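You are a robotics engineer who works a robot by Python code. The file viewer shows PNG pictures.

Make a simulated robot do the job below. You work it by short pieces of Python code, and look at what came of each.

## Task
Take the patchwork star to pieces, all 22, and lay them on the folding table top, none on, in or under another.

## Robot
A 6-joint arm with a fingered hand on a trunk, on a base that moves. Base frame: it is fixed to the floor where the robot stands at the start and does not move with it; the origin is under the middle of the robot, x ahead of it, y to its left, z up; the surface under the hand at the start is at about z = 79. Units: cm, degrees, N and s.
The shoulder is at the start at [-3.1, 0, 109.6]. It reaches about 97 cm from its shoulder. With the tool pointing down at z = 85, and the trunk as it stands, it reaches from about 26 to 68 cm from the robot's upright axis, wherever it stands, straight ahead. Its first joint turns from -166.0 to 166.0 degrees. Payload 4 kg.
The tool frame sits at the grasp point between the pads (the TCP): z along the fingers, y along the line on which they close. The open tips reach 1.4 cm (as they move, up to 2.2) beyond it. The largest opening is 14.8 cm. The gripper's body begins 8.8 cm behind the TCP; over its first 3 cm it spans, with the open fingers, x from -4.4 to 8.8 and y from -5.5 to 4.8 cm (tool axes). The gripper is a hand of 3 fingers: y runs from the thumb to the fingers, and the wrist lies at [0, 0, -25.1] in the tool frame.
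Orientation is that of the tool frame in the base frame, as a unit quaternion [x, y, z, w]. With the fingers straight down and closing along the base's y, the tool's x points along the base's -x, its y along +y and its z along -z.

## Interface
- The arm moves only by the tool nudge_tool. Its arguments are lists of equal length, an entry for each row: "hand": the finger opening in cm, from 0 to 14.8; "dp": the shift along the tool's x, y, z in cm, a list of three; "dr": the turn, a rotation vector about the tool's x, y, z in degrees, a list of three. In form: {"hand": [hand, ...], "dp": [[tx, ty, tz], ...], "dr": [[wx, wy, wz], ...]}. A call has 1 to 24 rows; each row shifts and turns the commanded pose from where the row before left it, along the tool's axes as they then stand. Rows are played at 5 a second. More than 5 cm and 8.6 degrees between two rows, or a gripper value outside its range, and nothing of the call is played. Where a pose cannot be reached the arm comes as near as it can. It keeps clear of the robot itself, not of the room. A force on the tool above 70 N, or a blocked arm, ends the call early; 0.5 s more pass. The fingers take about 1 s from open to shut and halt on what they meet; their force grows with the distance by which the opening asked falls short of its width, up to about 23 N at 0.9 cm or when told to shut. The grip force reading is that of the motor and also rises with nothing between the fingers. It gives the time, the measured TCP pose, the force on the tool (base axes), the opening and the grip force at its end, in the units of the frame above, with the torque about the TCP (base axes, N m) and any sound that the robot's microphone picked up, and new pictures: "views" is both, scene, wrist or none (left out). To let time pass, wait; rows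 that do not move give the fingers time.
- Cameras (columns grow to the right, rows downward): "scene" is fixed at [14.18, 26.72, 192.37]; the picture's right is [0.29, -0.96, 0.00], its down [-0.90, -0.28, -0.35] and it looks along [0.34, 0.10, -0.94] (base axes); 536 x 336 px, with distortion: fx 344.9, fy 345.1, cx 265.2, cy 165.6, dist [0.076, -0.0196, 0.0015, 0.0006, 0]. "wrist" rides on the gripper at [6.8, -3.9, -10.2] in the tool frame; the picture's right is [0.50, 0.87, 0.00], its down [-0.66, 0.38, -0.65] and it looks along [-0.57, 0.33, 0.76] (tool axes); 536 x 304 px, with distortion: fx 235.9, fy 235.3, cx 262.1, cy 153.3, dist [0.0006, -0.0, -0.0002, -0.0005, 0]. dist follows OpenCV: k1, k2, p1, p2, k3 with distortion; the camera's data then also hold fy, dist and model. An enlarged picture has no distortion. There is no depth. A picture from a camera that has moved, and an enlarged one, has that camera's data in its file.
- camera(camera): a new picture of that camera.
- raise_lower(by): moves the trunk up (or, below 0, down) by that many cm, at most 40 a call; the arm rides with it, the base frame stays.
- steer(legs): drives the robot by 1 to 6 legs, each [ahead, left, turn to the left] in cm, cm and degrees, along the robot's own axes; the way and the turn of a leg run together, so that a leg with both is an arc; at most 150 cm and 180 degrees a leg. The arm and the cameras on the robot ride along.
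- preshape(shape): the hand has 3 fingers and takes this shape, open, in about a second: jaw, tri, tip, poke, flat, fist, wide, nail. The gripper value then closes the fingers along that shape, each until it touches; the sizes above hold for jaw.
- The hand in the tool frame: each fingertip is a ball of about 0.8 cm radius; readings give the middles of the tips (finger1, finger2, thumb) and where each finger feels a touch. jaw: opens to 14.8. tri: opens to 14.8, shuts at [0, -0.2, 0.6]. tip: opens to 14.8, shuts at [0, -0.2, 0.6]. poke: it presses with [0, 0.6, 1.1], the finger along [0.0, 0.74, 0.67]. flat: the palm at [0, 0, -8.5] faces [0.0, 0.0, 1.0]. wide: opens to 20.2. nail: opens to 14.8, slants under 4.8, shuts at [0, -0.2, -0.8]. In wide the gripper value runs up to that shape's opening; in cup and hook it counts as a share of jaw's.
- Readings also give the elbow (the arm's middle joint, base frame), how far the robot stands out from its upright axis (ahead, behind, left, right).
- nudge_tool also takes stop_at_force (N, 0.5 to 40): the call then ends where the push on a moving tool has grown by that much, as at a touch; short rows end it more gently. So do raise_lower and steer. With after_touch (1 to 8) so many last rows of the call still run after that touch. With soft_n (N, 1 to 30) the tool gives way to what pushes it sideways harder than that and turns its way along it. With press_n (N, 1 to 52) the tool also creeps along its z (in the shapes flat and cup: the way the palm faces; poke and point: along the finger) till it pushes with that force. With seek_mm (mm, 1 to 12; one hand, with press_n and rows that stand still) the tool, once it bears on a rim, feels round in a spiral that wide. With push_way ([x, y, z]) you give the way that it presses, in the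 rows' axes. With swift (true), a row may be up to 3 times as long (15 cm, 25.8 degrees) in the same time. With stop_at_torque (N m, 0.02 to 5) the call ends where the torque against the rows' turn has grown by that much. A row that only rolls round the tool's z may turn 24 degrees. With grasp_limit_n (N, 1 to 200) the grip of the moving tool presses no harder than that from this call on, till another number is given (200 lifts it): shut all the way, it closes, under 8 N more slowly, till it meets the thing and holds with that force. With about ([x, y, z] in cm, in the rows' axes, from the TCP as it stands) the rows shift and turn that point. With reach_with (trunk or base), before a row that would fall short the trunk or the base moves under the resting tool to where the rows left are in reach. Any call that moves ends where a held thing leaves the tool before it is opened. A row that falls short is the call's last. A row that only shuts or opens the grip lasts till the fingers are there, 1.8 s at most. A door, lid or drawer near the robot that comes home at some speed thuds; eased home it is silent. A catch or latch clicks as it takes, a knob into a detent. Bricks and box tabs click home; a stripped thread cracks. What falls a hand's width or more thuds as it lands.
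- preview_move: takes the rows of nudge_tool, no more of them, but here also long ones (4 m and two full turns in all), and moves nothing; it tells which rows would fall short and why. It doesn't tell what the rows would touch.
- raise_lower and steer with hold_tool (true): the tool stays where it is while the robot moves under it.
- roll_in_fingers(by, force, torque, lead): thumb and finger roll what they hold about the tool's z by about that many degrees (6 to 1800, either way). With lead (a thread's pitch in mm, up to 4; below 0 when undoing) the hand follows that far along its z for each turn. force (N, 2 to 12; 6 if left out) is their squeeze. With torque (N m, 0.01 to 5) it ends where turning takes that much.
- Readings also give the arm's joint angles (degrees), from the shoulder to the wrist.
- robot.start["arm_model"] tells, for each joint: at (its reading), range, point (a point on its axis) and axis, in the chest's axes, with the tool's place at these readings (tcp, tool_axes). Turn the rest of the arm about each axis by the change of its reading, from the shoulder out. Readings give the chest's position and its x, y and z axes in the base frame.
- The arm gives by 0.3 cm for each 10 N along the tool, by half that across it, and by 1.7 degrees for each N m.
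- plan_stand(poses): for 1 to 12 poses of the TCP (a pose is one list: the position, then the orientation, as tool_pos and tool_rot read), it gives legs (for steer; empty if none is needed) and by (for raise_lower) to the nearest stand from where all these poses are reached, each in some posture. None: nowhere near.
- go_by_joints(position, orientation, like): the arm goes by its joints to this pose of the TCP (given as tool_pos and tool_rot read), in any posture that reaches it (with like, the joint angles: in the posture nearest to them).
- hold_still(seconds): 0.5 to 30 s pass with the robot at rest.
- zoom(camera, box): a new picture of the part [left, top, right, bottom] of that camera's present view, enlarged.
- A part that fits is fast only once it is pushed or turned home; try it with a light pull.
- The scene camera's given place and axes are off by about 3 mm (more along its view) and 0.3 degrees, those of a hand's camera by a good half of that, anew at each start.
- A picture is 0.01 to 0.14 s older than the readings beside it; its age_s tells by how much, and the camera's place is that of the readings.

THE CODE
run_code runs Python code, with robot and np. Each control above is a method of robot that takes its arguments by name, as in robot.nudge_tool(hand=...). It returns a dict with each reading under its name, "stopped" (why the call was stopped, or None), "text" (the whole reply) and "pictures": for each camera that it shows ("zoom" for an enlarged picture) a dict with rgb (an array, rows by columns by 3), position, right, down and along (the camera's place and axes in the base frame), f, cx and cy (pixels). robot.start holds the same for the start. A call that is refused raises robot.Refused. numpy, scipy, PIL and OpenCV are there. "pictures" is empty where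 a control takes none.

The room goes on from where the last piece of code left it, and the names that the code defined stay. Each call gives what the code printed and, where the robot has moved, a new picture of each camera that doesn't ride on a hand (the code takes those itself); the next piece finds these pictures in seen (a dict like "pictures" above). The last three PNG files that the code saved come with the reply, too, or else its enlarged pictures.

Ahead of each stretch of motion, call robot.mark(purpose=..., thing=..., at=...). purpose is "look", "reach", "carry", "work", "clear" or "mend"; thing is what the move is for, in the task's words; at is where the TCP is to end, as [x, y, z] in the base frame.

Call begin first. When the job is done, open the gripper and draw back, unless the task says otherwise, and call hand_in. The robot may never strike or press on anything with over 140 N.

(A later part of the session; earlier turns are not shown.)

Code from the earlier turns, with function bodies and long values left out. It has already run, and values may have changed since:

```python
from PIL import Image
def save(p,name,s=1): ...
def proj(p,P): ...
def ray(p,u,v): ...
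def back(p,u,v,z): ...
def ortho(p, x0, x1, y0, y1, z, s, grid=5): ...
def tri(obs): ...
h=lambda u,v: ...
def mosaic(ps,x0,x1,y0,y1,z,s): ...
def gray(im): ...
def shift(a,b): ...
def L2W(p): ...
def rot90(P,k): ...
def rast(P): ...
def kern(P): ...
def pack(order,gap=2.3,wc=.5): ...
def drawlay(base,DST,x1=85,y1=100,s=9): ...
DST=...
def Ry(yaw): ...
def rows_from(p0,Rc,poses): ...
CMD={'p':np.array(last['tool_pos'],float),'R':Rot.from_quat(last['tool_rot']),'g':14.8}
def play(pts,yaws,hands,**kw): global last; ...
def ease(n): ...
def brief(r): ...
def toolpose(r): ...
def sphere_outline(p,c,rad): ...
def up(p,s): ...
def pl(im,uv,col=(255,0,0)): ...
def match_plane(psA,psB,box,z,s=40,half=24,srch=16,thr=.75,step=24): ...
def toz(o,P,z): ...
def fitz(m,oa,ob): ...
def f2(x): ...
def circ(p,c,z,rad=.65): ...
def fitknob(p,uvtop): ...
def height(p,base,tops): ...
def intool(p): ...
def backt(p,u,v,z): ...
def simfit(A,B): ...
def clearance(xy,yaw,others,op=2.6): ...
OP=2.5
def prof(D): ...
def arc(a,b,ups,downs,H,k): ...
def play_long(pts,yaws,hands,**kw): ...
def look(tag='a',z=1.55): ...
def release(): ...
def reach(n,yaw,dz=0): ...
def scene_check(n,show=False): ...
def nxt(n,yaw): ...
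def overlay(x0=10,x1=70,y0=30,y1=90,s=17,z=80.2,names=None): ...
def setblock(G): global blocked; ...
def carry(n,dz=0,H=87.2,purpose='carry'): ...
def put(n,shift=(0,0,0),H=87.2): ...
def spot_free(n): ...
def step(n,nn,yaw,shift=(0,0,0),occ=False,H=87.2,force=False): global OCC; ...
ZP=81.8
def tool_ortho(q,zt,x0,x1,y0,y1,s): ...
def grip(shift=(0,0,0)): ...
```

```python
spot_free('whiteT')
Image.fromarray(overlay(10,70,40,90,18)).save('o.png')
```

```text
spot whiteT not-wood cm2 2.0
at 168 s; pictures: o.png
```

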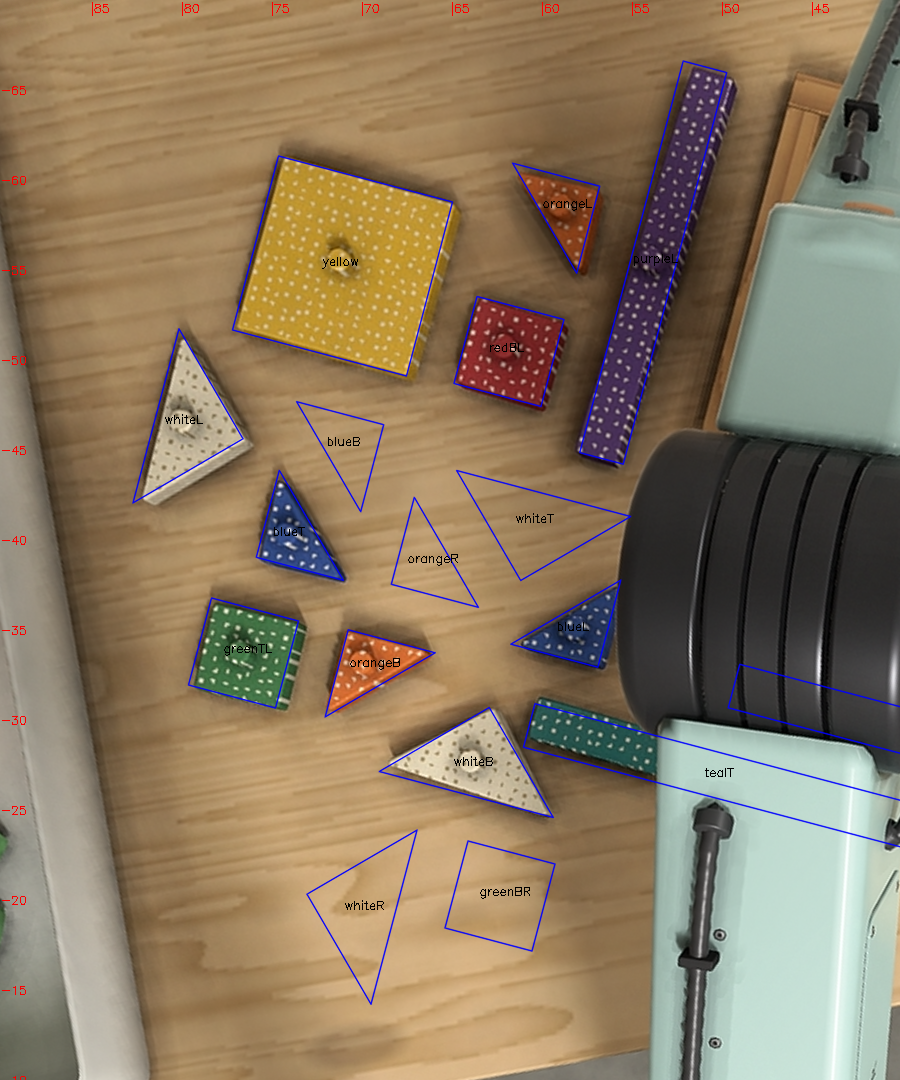

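```python
step('whiteT','orangeR',-10,force=True)
```

```text
spot whiteT not-wood cm2 2.0
grip t 168.9 pos [56.31, 33.12, 82.45] err [-0.15 -0.3   0.01] F [-0.5, -0.2, 1.5] w 1.33 gf 5.7 stop None {'touch': [[0.61, 0.28, 0.58], [-0.64, 0.32, 0.61], [0.03, -0.74, 0.53]]}
carry whiteT t 173.0 pos [40.98, 60.09, 81.88] err [-0.02 -0.16  0.08] F [-0.6, 0.2, 0.6] w 1.35 gf 8.2 stop None {'touch': [[0.63, 0.17, 0.67], [-0.51, 0.39, 0.62], [-0.05, -0.76, 0.61]]}
release t 174.3 pos [40.97, 60.08, 81.87] err [-0.03 -0.17  0.07] F [0.7, -0.1, 0.3] w 2.59 gf 0.0 stop None {}
spot orangeR not-wood cm2 23.5
check orangeR score 0.79 shift [0. 0.]
reach orangeR t 177.8 pos [43.31, 29.76, 82.5] err [ 0.   -0.19  0.06] F [0.3, -0.4, 2.5] w 2.38 gf 0.1 stop None {'touch': [[1.87, 0.65, 1.51], None, [0.03, -2.15, 1.47]]}
at 178 s; pictures: scene, w.png, chk.png, a.png
```

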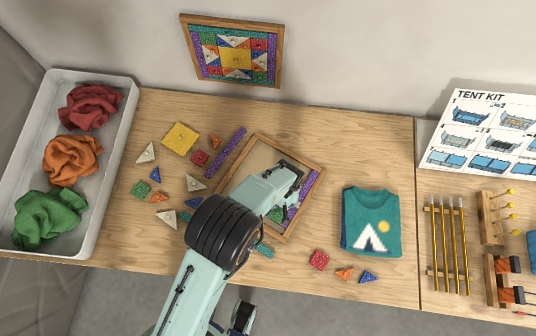

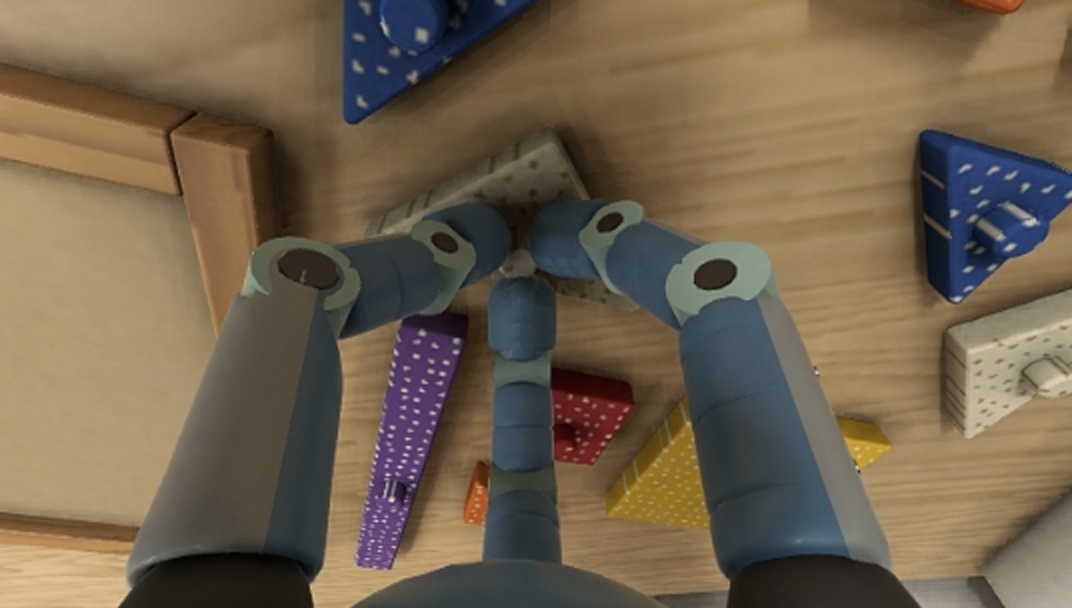

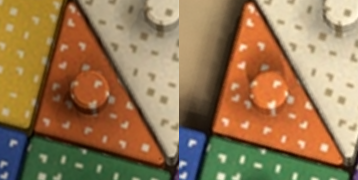

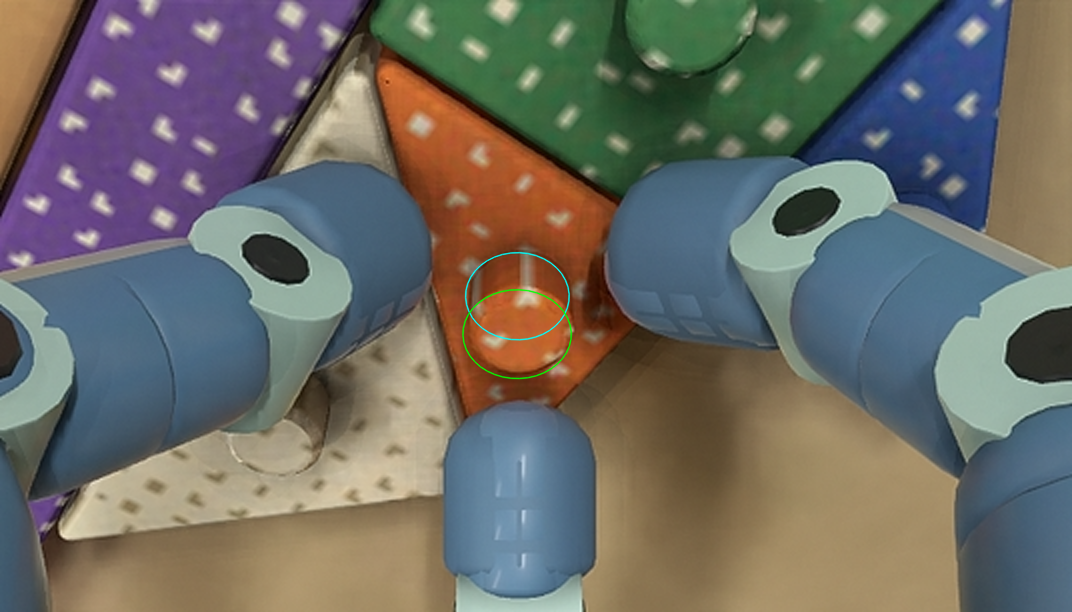

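```python
DST['greenBR']=DST['greenBR']+[-.6,0]
step('orangeR','greenBR',-30,shift=(-.04,.03,0))
```

```text
spot orangeR not-wood cm2 0.0
grip t 179.2 pos [43.29, 29.78, 82.46] err [ 0.02 -0.2   0.02] F [-0.2, -0.8, 2.7] w 0.85 gf 7.8 stop None {'touch': [[0.69, 0.37, 0.84], [-0.6, 0.29, 0.52], [0.1, -0.59, 0.64]]}
carry orangeR t 183.5 pos [38.72, 65.98, 81.92] err [-0.03 -0.27  0.12] F [0.2, 0.2, 4.2] w 0.84 gf 8.2 stop None {'touch': [[0.66, 0.44, 0.89], [-0.6, 0.3, 0.56], [-0.06, -0.53, 0.58]]}
release t 184.9 pos [38.69, 65.97, 81.92] err [-0.06 -0.28  0.12] F [0.3, -0.2, -0.6] w 2.65 gf 0.1 stop None {}
spot greenBR not-wood cm2 10.2
check greenBR score 0.84 shift [0. 0.]
reach greenBR t 188.8 pos [39.15, 29.88, 82.53] err [ 0.07 -0.36  0.09] F [0.4, 0.0, 1.8] w 2.66 gf 0.1 stop None {'touch': [[1.74, 0.91, 1.51], [-1.74, 0.87, 1.53], None]}
at 189 s; pictures: scene, w.png, chk.png, a.png
```

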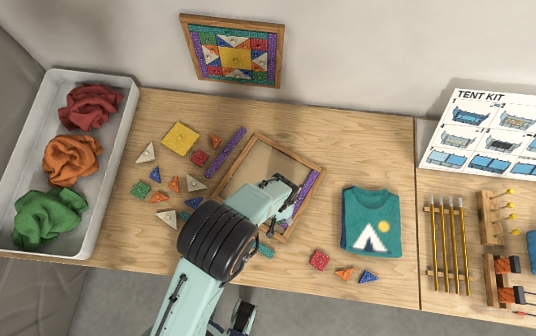

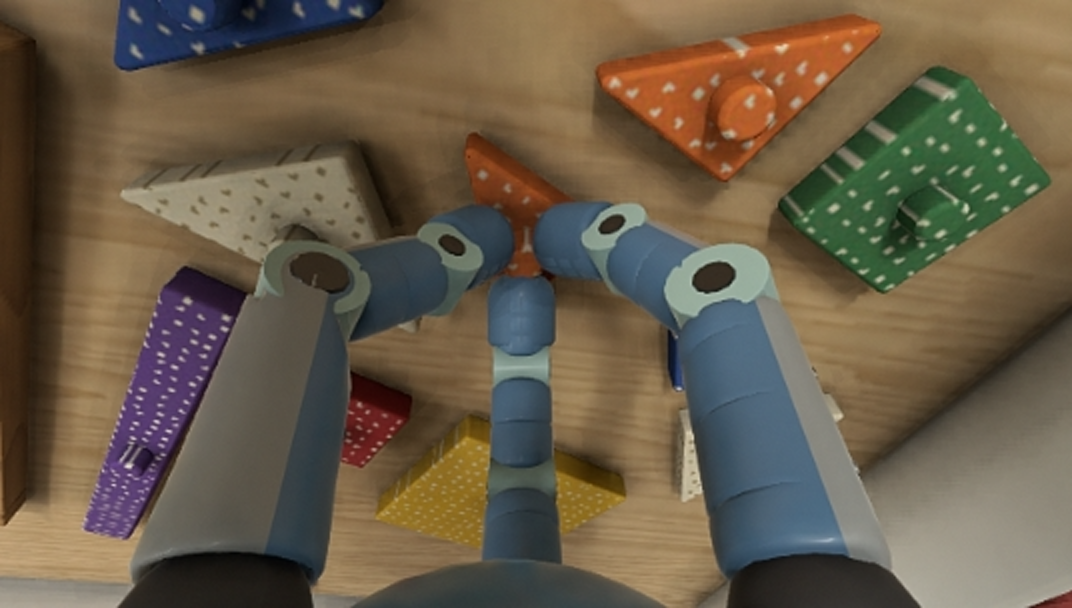

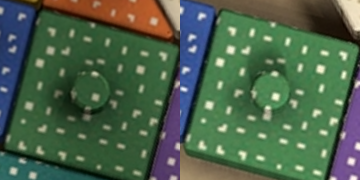

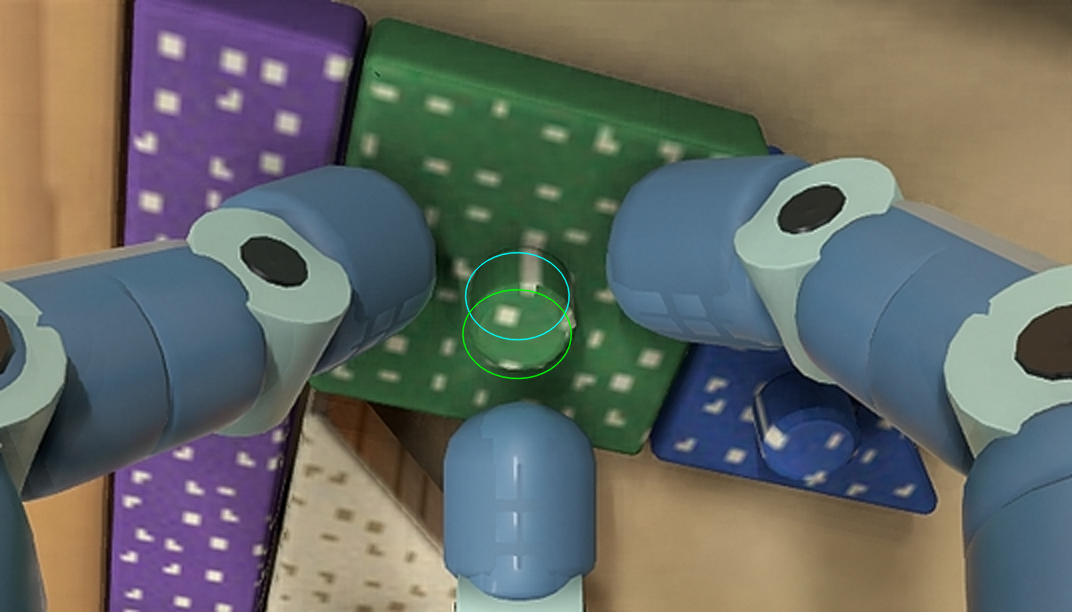

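```python
def pv(n):
    pts,fr=arc(CMD['p'],[*DST[n],ZP],[.35,1.1,2.1,3.1],[1.7,.85,.3,0],87.2,1.6)
    dp,dr=rows_from(CMD['p'],CMD['R'],[(p,CMD['R']) for p in pts]); t=robot.preview_move(hand=[1]*len(pts),dp=dp,dr=dr)['text'].split('\n')[0]; print(t); return t.startswith('every')
if pv('greenBR'): step('greenBR','blueB',-30,shift=(-.08,.04,0),force=True)
```

```text
every row is in reach
spot greenBR not-wood cm2 0.0
grip t 190.3 pos [39.0, 30.04, 82.48] err [-0.   -0.24  0.04] F [0.4, -0.5, 1.1] w 1.23 gf 7.5 stop None {'touch': [[0.56, 0.32, 0.58], [-0.52, 0.36, 0.48], [0.07, -0.69, 0.55]]}
carry greenBR t 194.6 pos [19.46, 61.96, 81.85] err [-0.19 -0.29  0.05] F [0.6, 0.0, -1.1] w 1.16 gf 8.4 stop None {'touch': [[0.62, 0.22, 0.66], [-0.52, 0.33, 0.54], [0.0, -0.65, 0.53]]}
release t 195.6 pos [19.45, 61.95, 81.88] err [-0.2  -0.3   0.08] F [0.3, 0.0, -0.3] w 2.59 gf 0.1 stop None {}
spot blueB not-wood cm2 0.0
check blueB score 0.95 shift [0. 0.]
reach blueB t 199.7 pos [40.94, 33.72, 82.36] err [-0.03 -0.28 -0.08] F [0.1, 0.6, -0.4] w 2.6 gf 0.1 stop None {}
at 200 s; pictures: scene, w.png, chk.png, a.png
```

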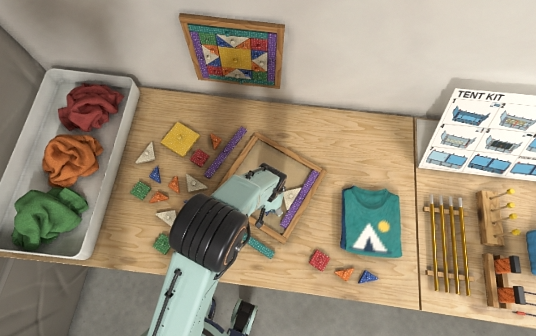

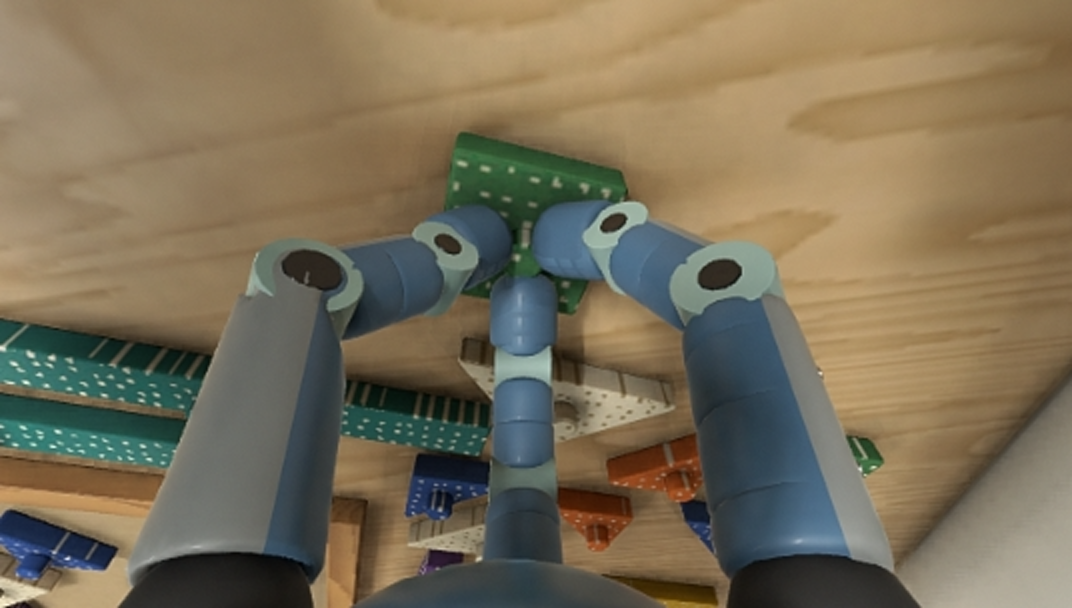

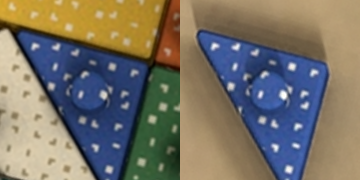

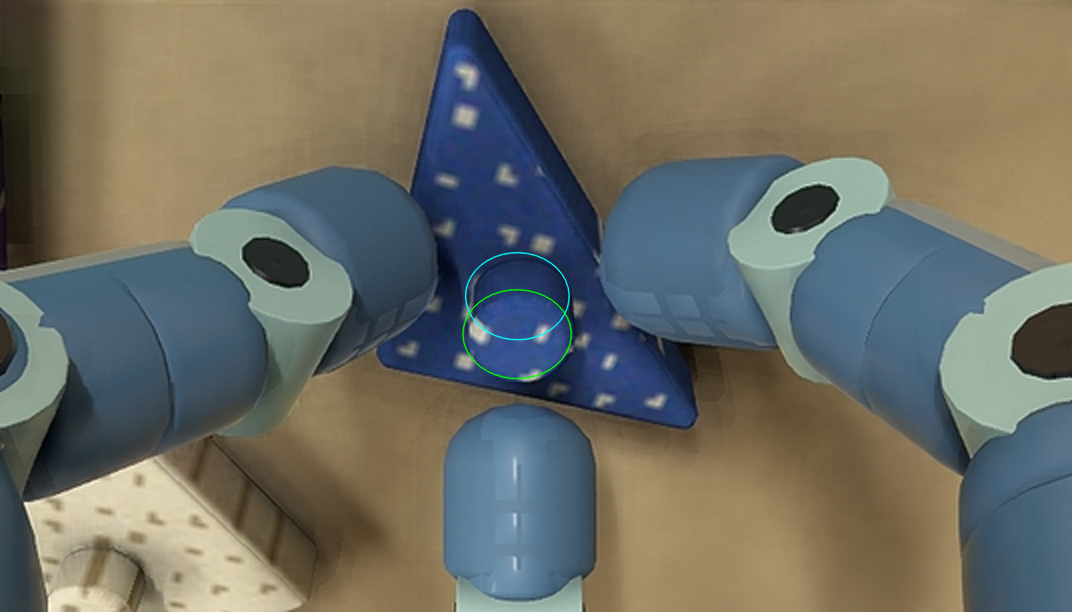

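```python
step('blueB','whiteR',-45)
```

```text
spot blueB not-wood cm2 0.0
grip t 200.9 pos [40.93, 33.72, 82.41] err [-0.04 -0.28 -0.03] F [0.0, 0.4, -0.5] w 1.36 gf 5.6 stop None {'touch': [[0.61, 0.38, 0.5], [-0.45, 0.27, 0.48], [-0.02, -0.82, 0.6]]}
carry blueB t 205.2 pos [45.3, 70.41, 81.87] err [ 0.05 -0.34  0.07] F [-1.1, 0.4, 0.2] w 1.22 gf 5.7 stop None {'touch': [[0.69, 0.19, 0.53], [-0.44, 0.2, 0.61], [0.14, -0.82, 0.65]]}
release t 206.5 pos [45.29, 70.41, 81.88] err [ 0.04 -0.34  0.08] F [-0.2, -0.2, -0.5] w 2.56 gf 0.0 stop None {}
spot whiteR not-wood cm2 52.2
check whiteR score 0.91 shift [0.   0.03]
reach whiteR t 210.6 pos [46.26, 27.19, 82.55] err [ 0.19 -0.28  0.11] F [0.0, 0.2, 0.0] w 2.62 gf 0.1 stop None {}
at 211 s; pictures: scene, w.png, chk.png, a.png
```

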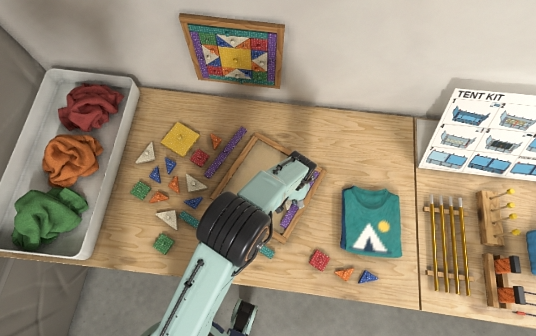

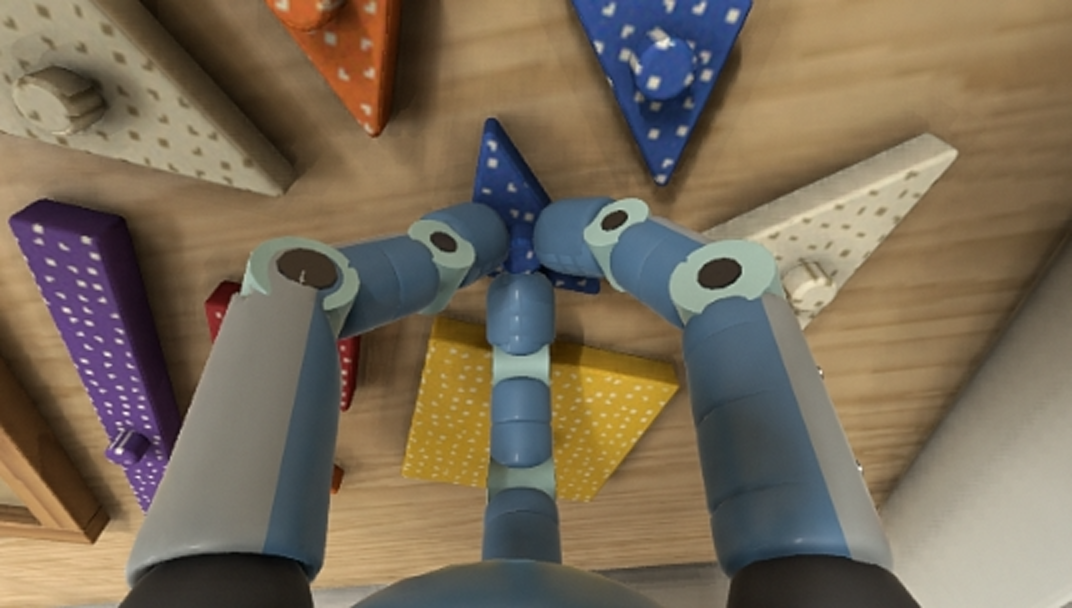

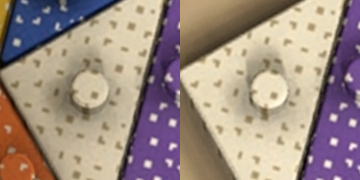

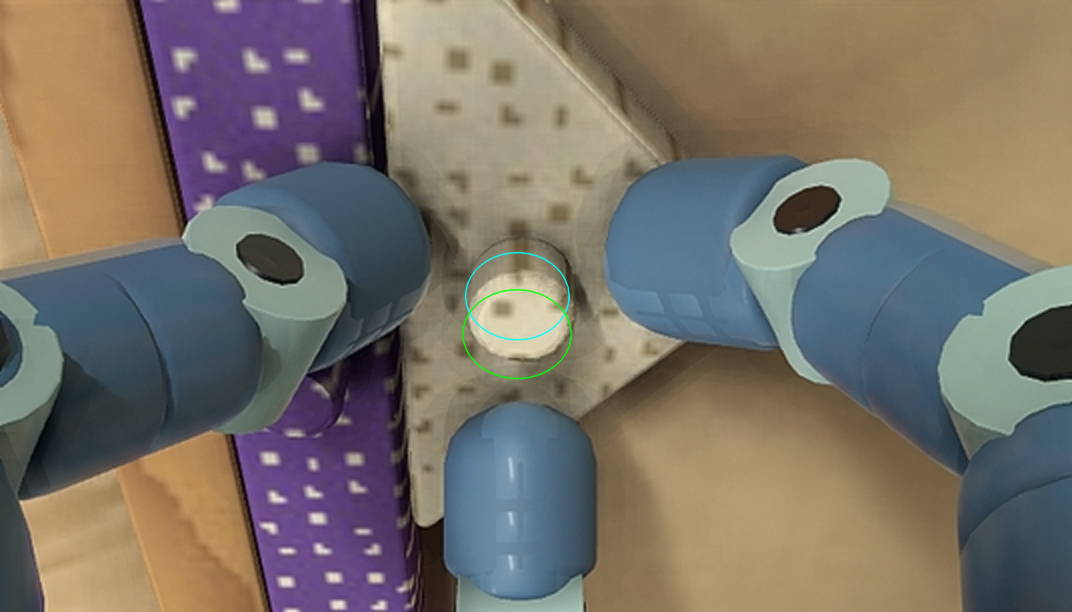

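```python
if pv('whiteR'): step('whiteR','purpleR',-30,shift=(-.2,.11,-.06))
```

```text
every row is in reach
spot whiteR not-wood cm2 0.0
grip t 211.5 pos [45.93, 27.37, 82.45] err [ 0.06 -0.21  0.07] F [0.2, -0.8, 4.4] w 1.01 gf 0.8 stop None {'touch': [[0.72, 0.5, 1.19], [-1.0, 0.39, 1.22], [-0.09, -0.94, 0.8]]}
carry whiteR t 216.5 pos [19.37, 69.38, 81.87] err [-0.13 -0.37  0.07] F [0.1, 1.1, 2.1] w 1.03 gf 8.4 stop None {'touch': [[0.39, 0.25, 0.65], [-0.69, 0.28, 0.76], [-0.05, -0.66, 0.56]]}
release t 217.8 pos [19.36, 69.36, 81.88] err [-0.14 -0.39  0.08] F [0.2, -0.3, 1.8] w 2.73 gf 0.1 stop None {'touch': [[1.5, 1.01, 1.46], [-1.73, 1.08, 1.52], None]}
spot purpleR not-wood cm2 0.0
check purpleR score 0.98 shift [0. 0.]
reach purpleR t 222.5 pos [46.6, 24.15, 82.53] err [ 0.07 -0.16  0.09] F [-0.1, -0.3, 2.8] w 2.49 gf 0.1 stop None {'touch': [[1.93, 0.67, 1.52], [-1.7, 0.88, 1.48], None]}
at 222 s; pictures: scene, w.png, chk.png, a.png
```

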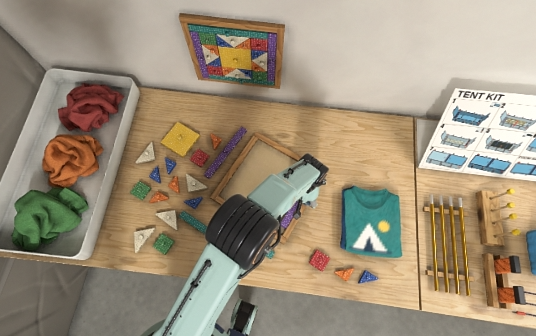

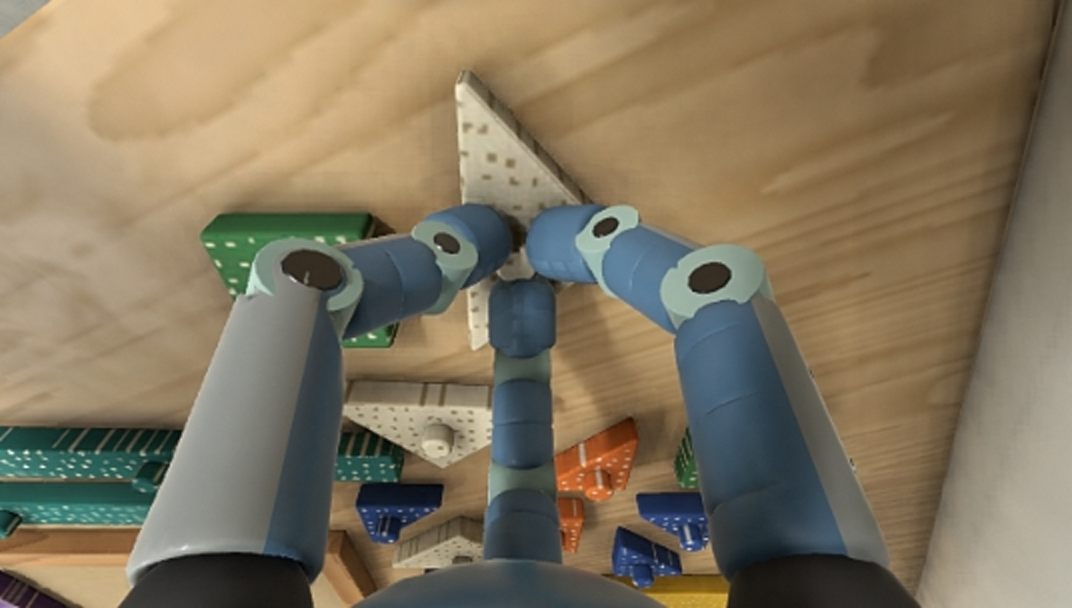

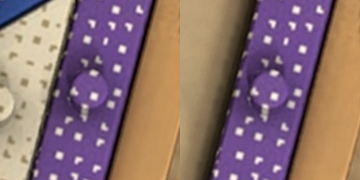

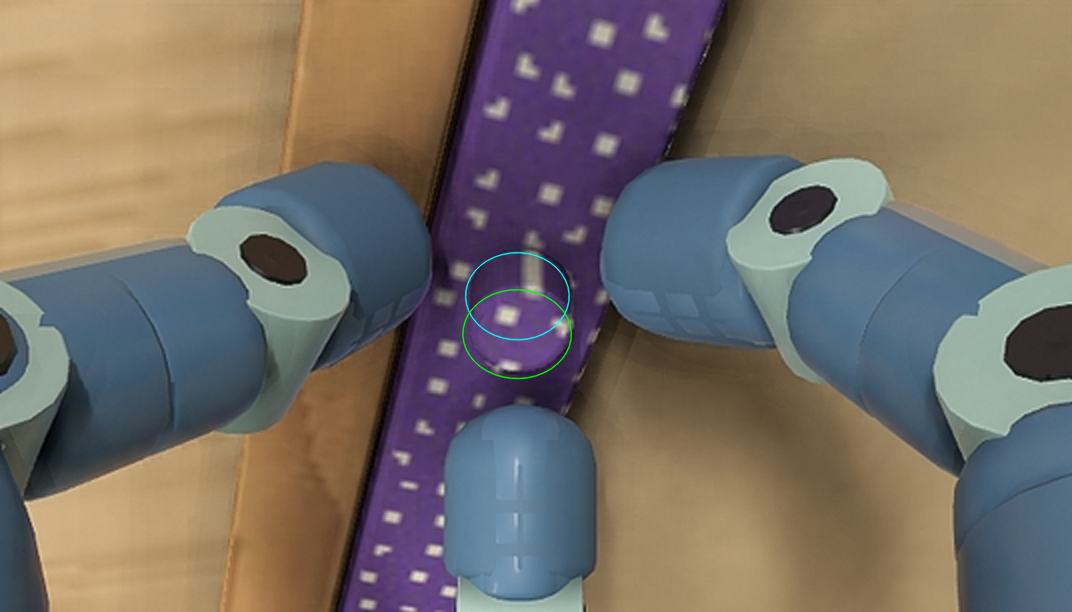

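```python
spot_free('purpleR')
if put('purpleR',(-.05,.02,0)):
    end=np.array([31,-3,103.])
    robot.mark(purpose='clear',thing='purple strip patch',at=list(end))
    a=CMD['p'].copy(); b=a+[0,0,3.4]; s=prof(np.linalg.norm(end-b)+3)
    pts=[a+[0,0,.6],a+[0,0,1.8],b]+[np.array([*(b[:2]+(end[:2]-b[:2])*t),b[2]+(end[2]-b[2])*min(1,t**.75)]) for t in s]
    hands=[OP]*4+list(np.linspace(OP,14.8,len(pts)-3)[1:])
    r=play_long(pts,[-30]*len(pts),hands,views='wrist'); brief(r); save(r['pictures']['wrist'],'w.png',2)
    Image.fromarray(overlay(8,72,-12,90,12,names=[])).save('o.png')
```

```text
spot purpleR not-wood cm2 0.0
grip t 223.8 pos [46.6, 24.02, 82.42] err [ 0.12 -0.31 -0.02] F [0.1, -0.1, 2.2] w 0.99 gf 7.8 stop None {'touch': [[0.7, 0.28, 0.64], [-0.44, 0.34, 0.62], [-0.05, -0.67, 0.6]]}
carry purpleR t 227.2 pos [32.89, 18.8, 81.85] err [ 0.03 -0.36  0.05] F [0.3, 1.1, 1.3] w 1.0 gf 8.0 stop None {'touch': [[0.65, 0.23, 0.65], [-0.53, 0.32, 0.64], [-0.02, -0.69, 0.6]]}
release t 228.5 pos [32.86, 18.79, 81.84] err [ 0.   -0.37  0.04] F [0.2, -0.2, 1.4] w 2.82 gf 0.0 stop None {'touch': [None, [-1.81, 1.05, 1.54], None]}
t 232.0 pos [30.97, -3.38, 102.82] err [-0.03 -0.38 -0.18] F [0.3, 0.7, 0.2] w 14.7 gf 0.0 stop None {}
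at 232 s; pictures: scene, w.png, o.png
```

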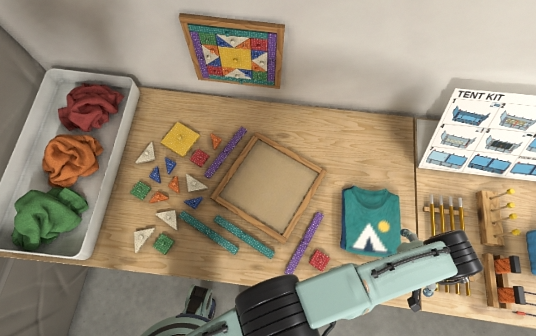

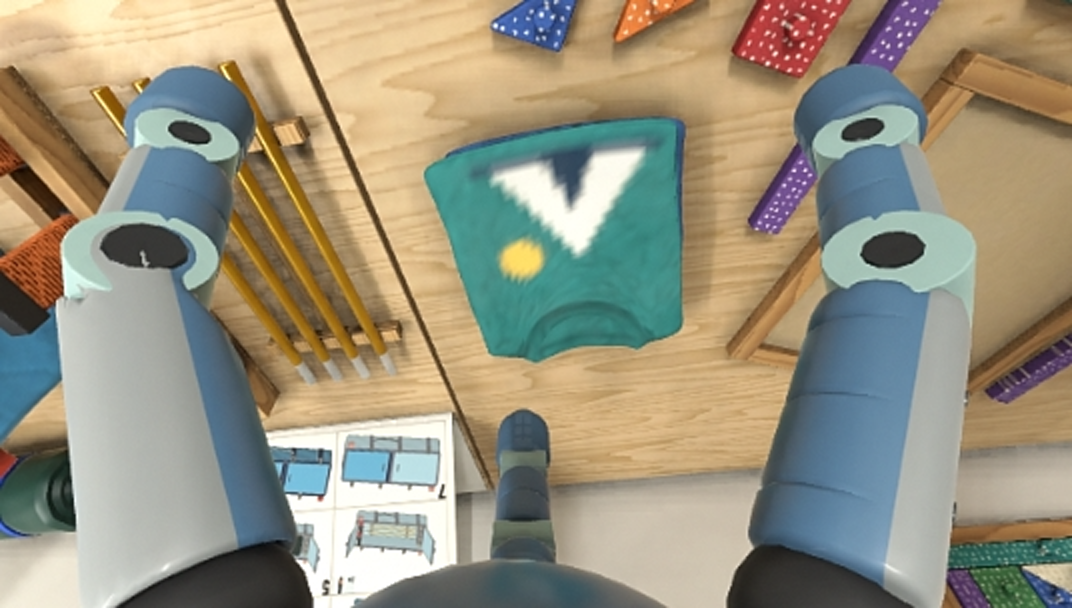

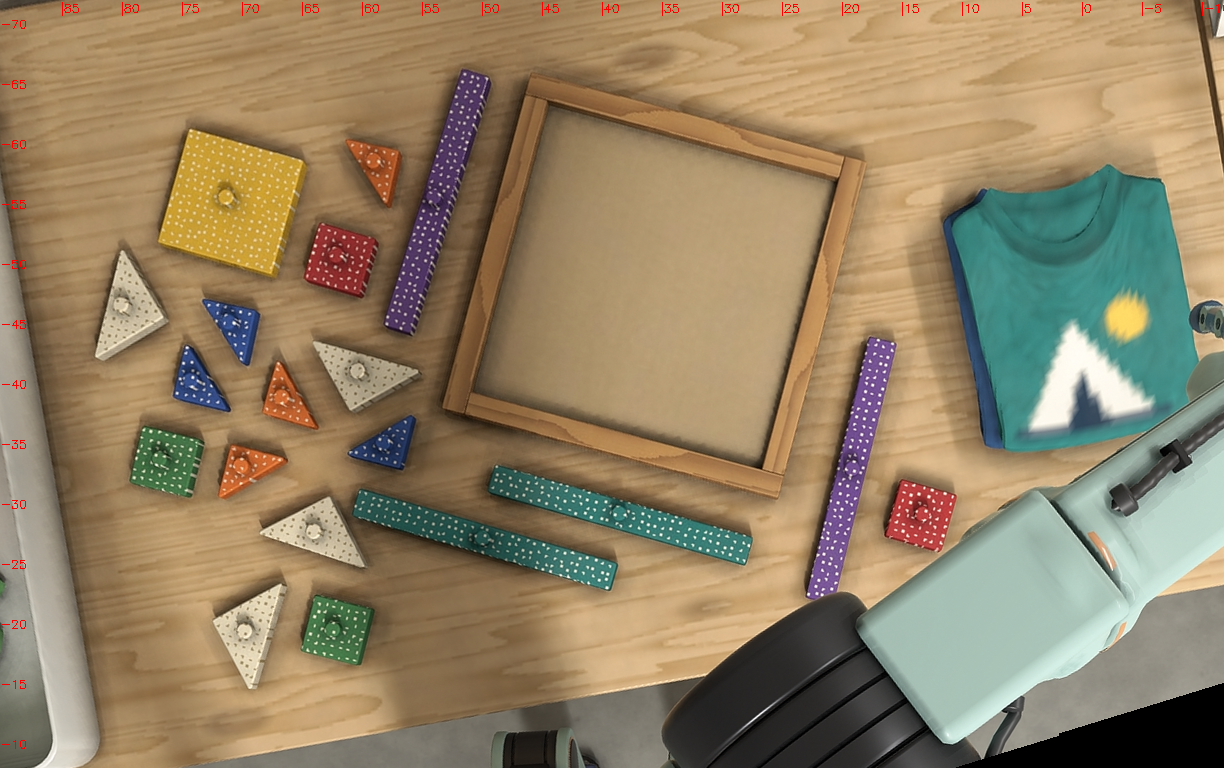

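```python
save(robot.zoom(camera='scene',box=[205,125,335,248])['pictures']['zoom'],'a.png',2)
save(robot.zoom(camera='scene',box=[140,195,240,257])['pictures']['zoom'],'b.png',2)
save(robot.zoom(camera='wrist',box=[220,0,536,190])['pictures']['zoom'],'c.png',2)
```

```text
at 232 s; pictures: a.png, b.png, c.png
```

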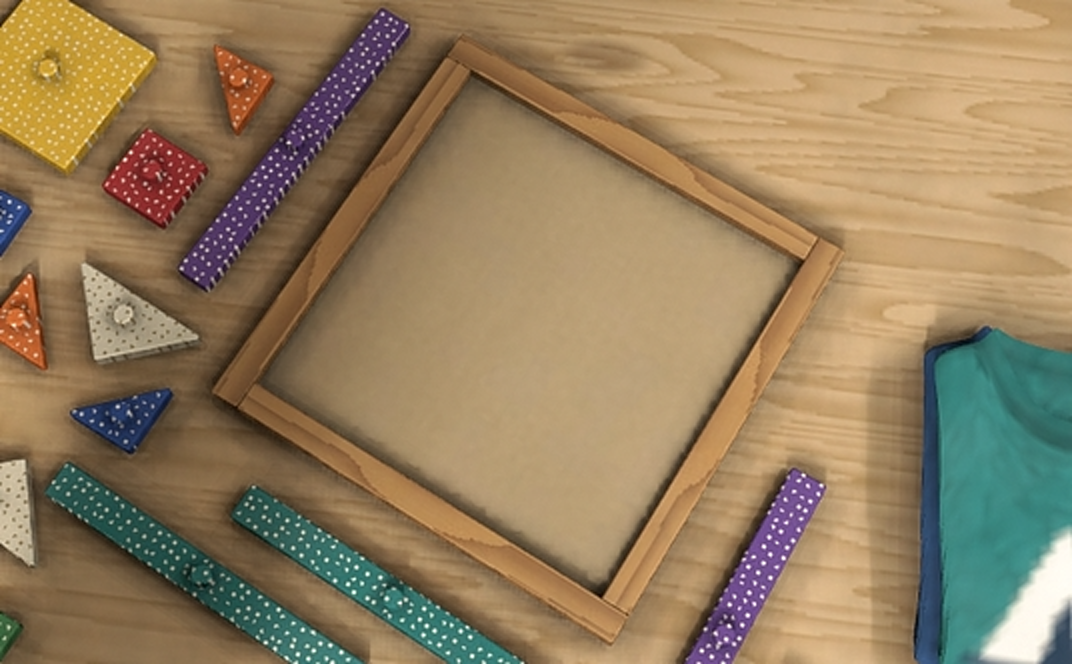

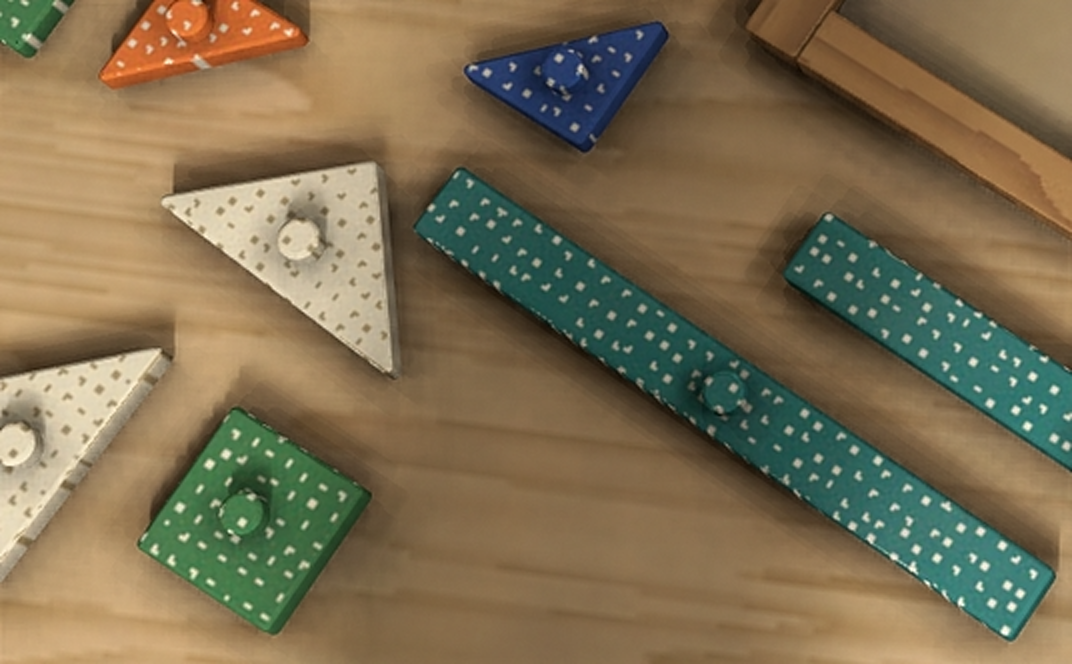

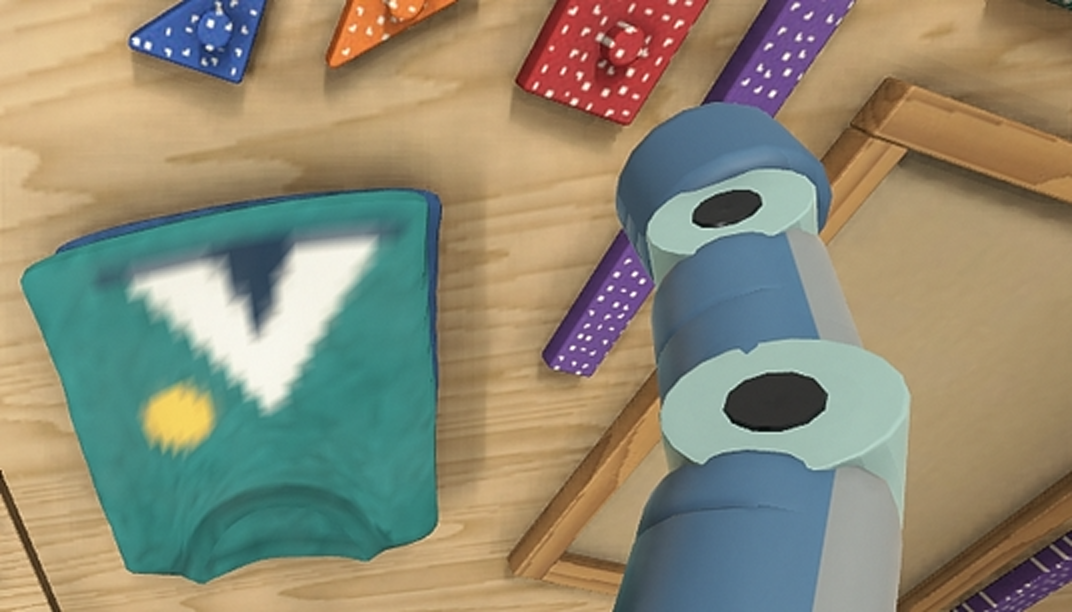

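Request:
hand_in()

```text
Handed in.
```

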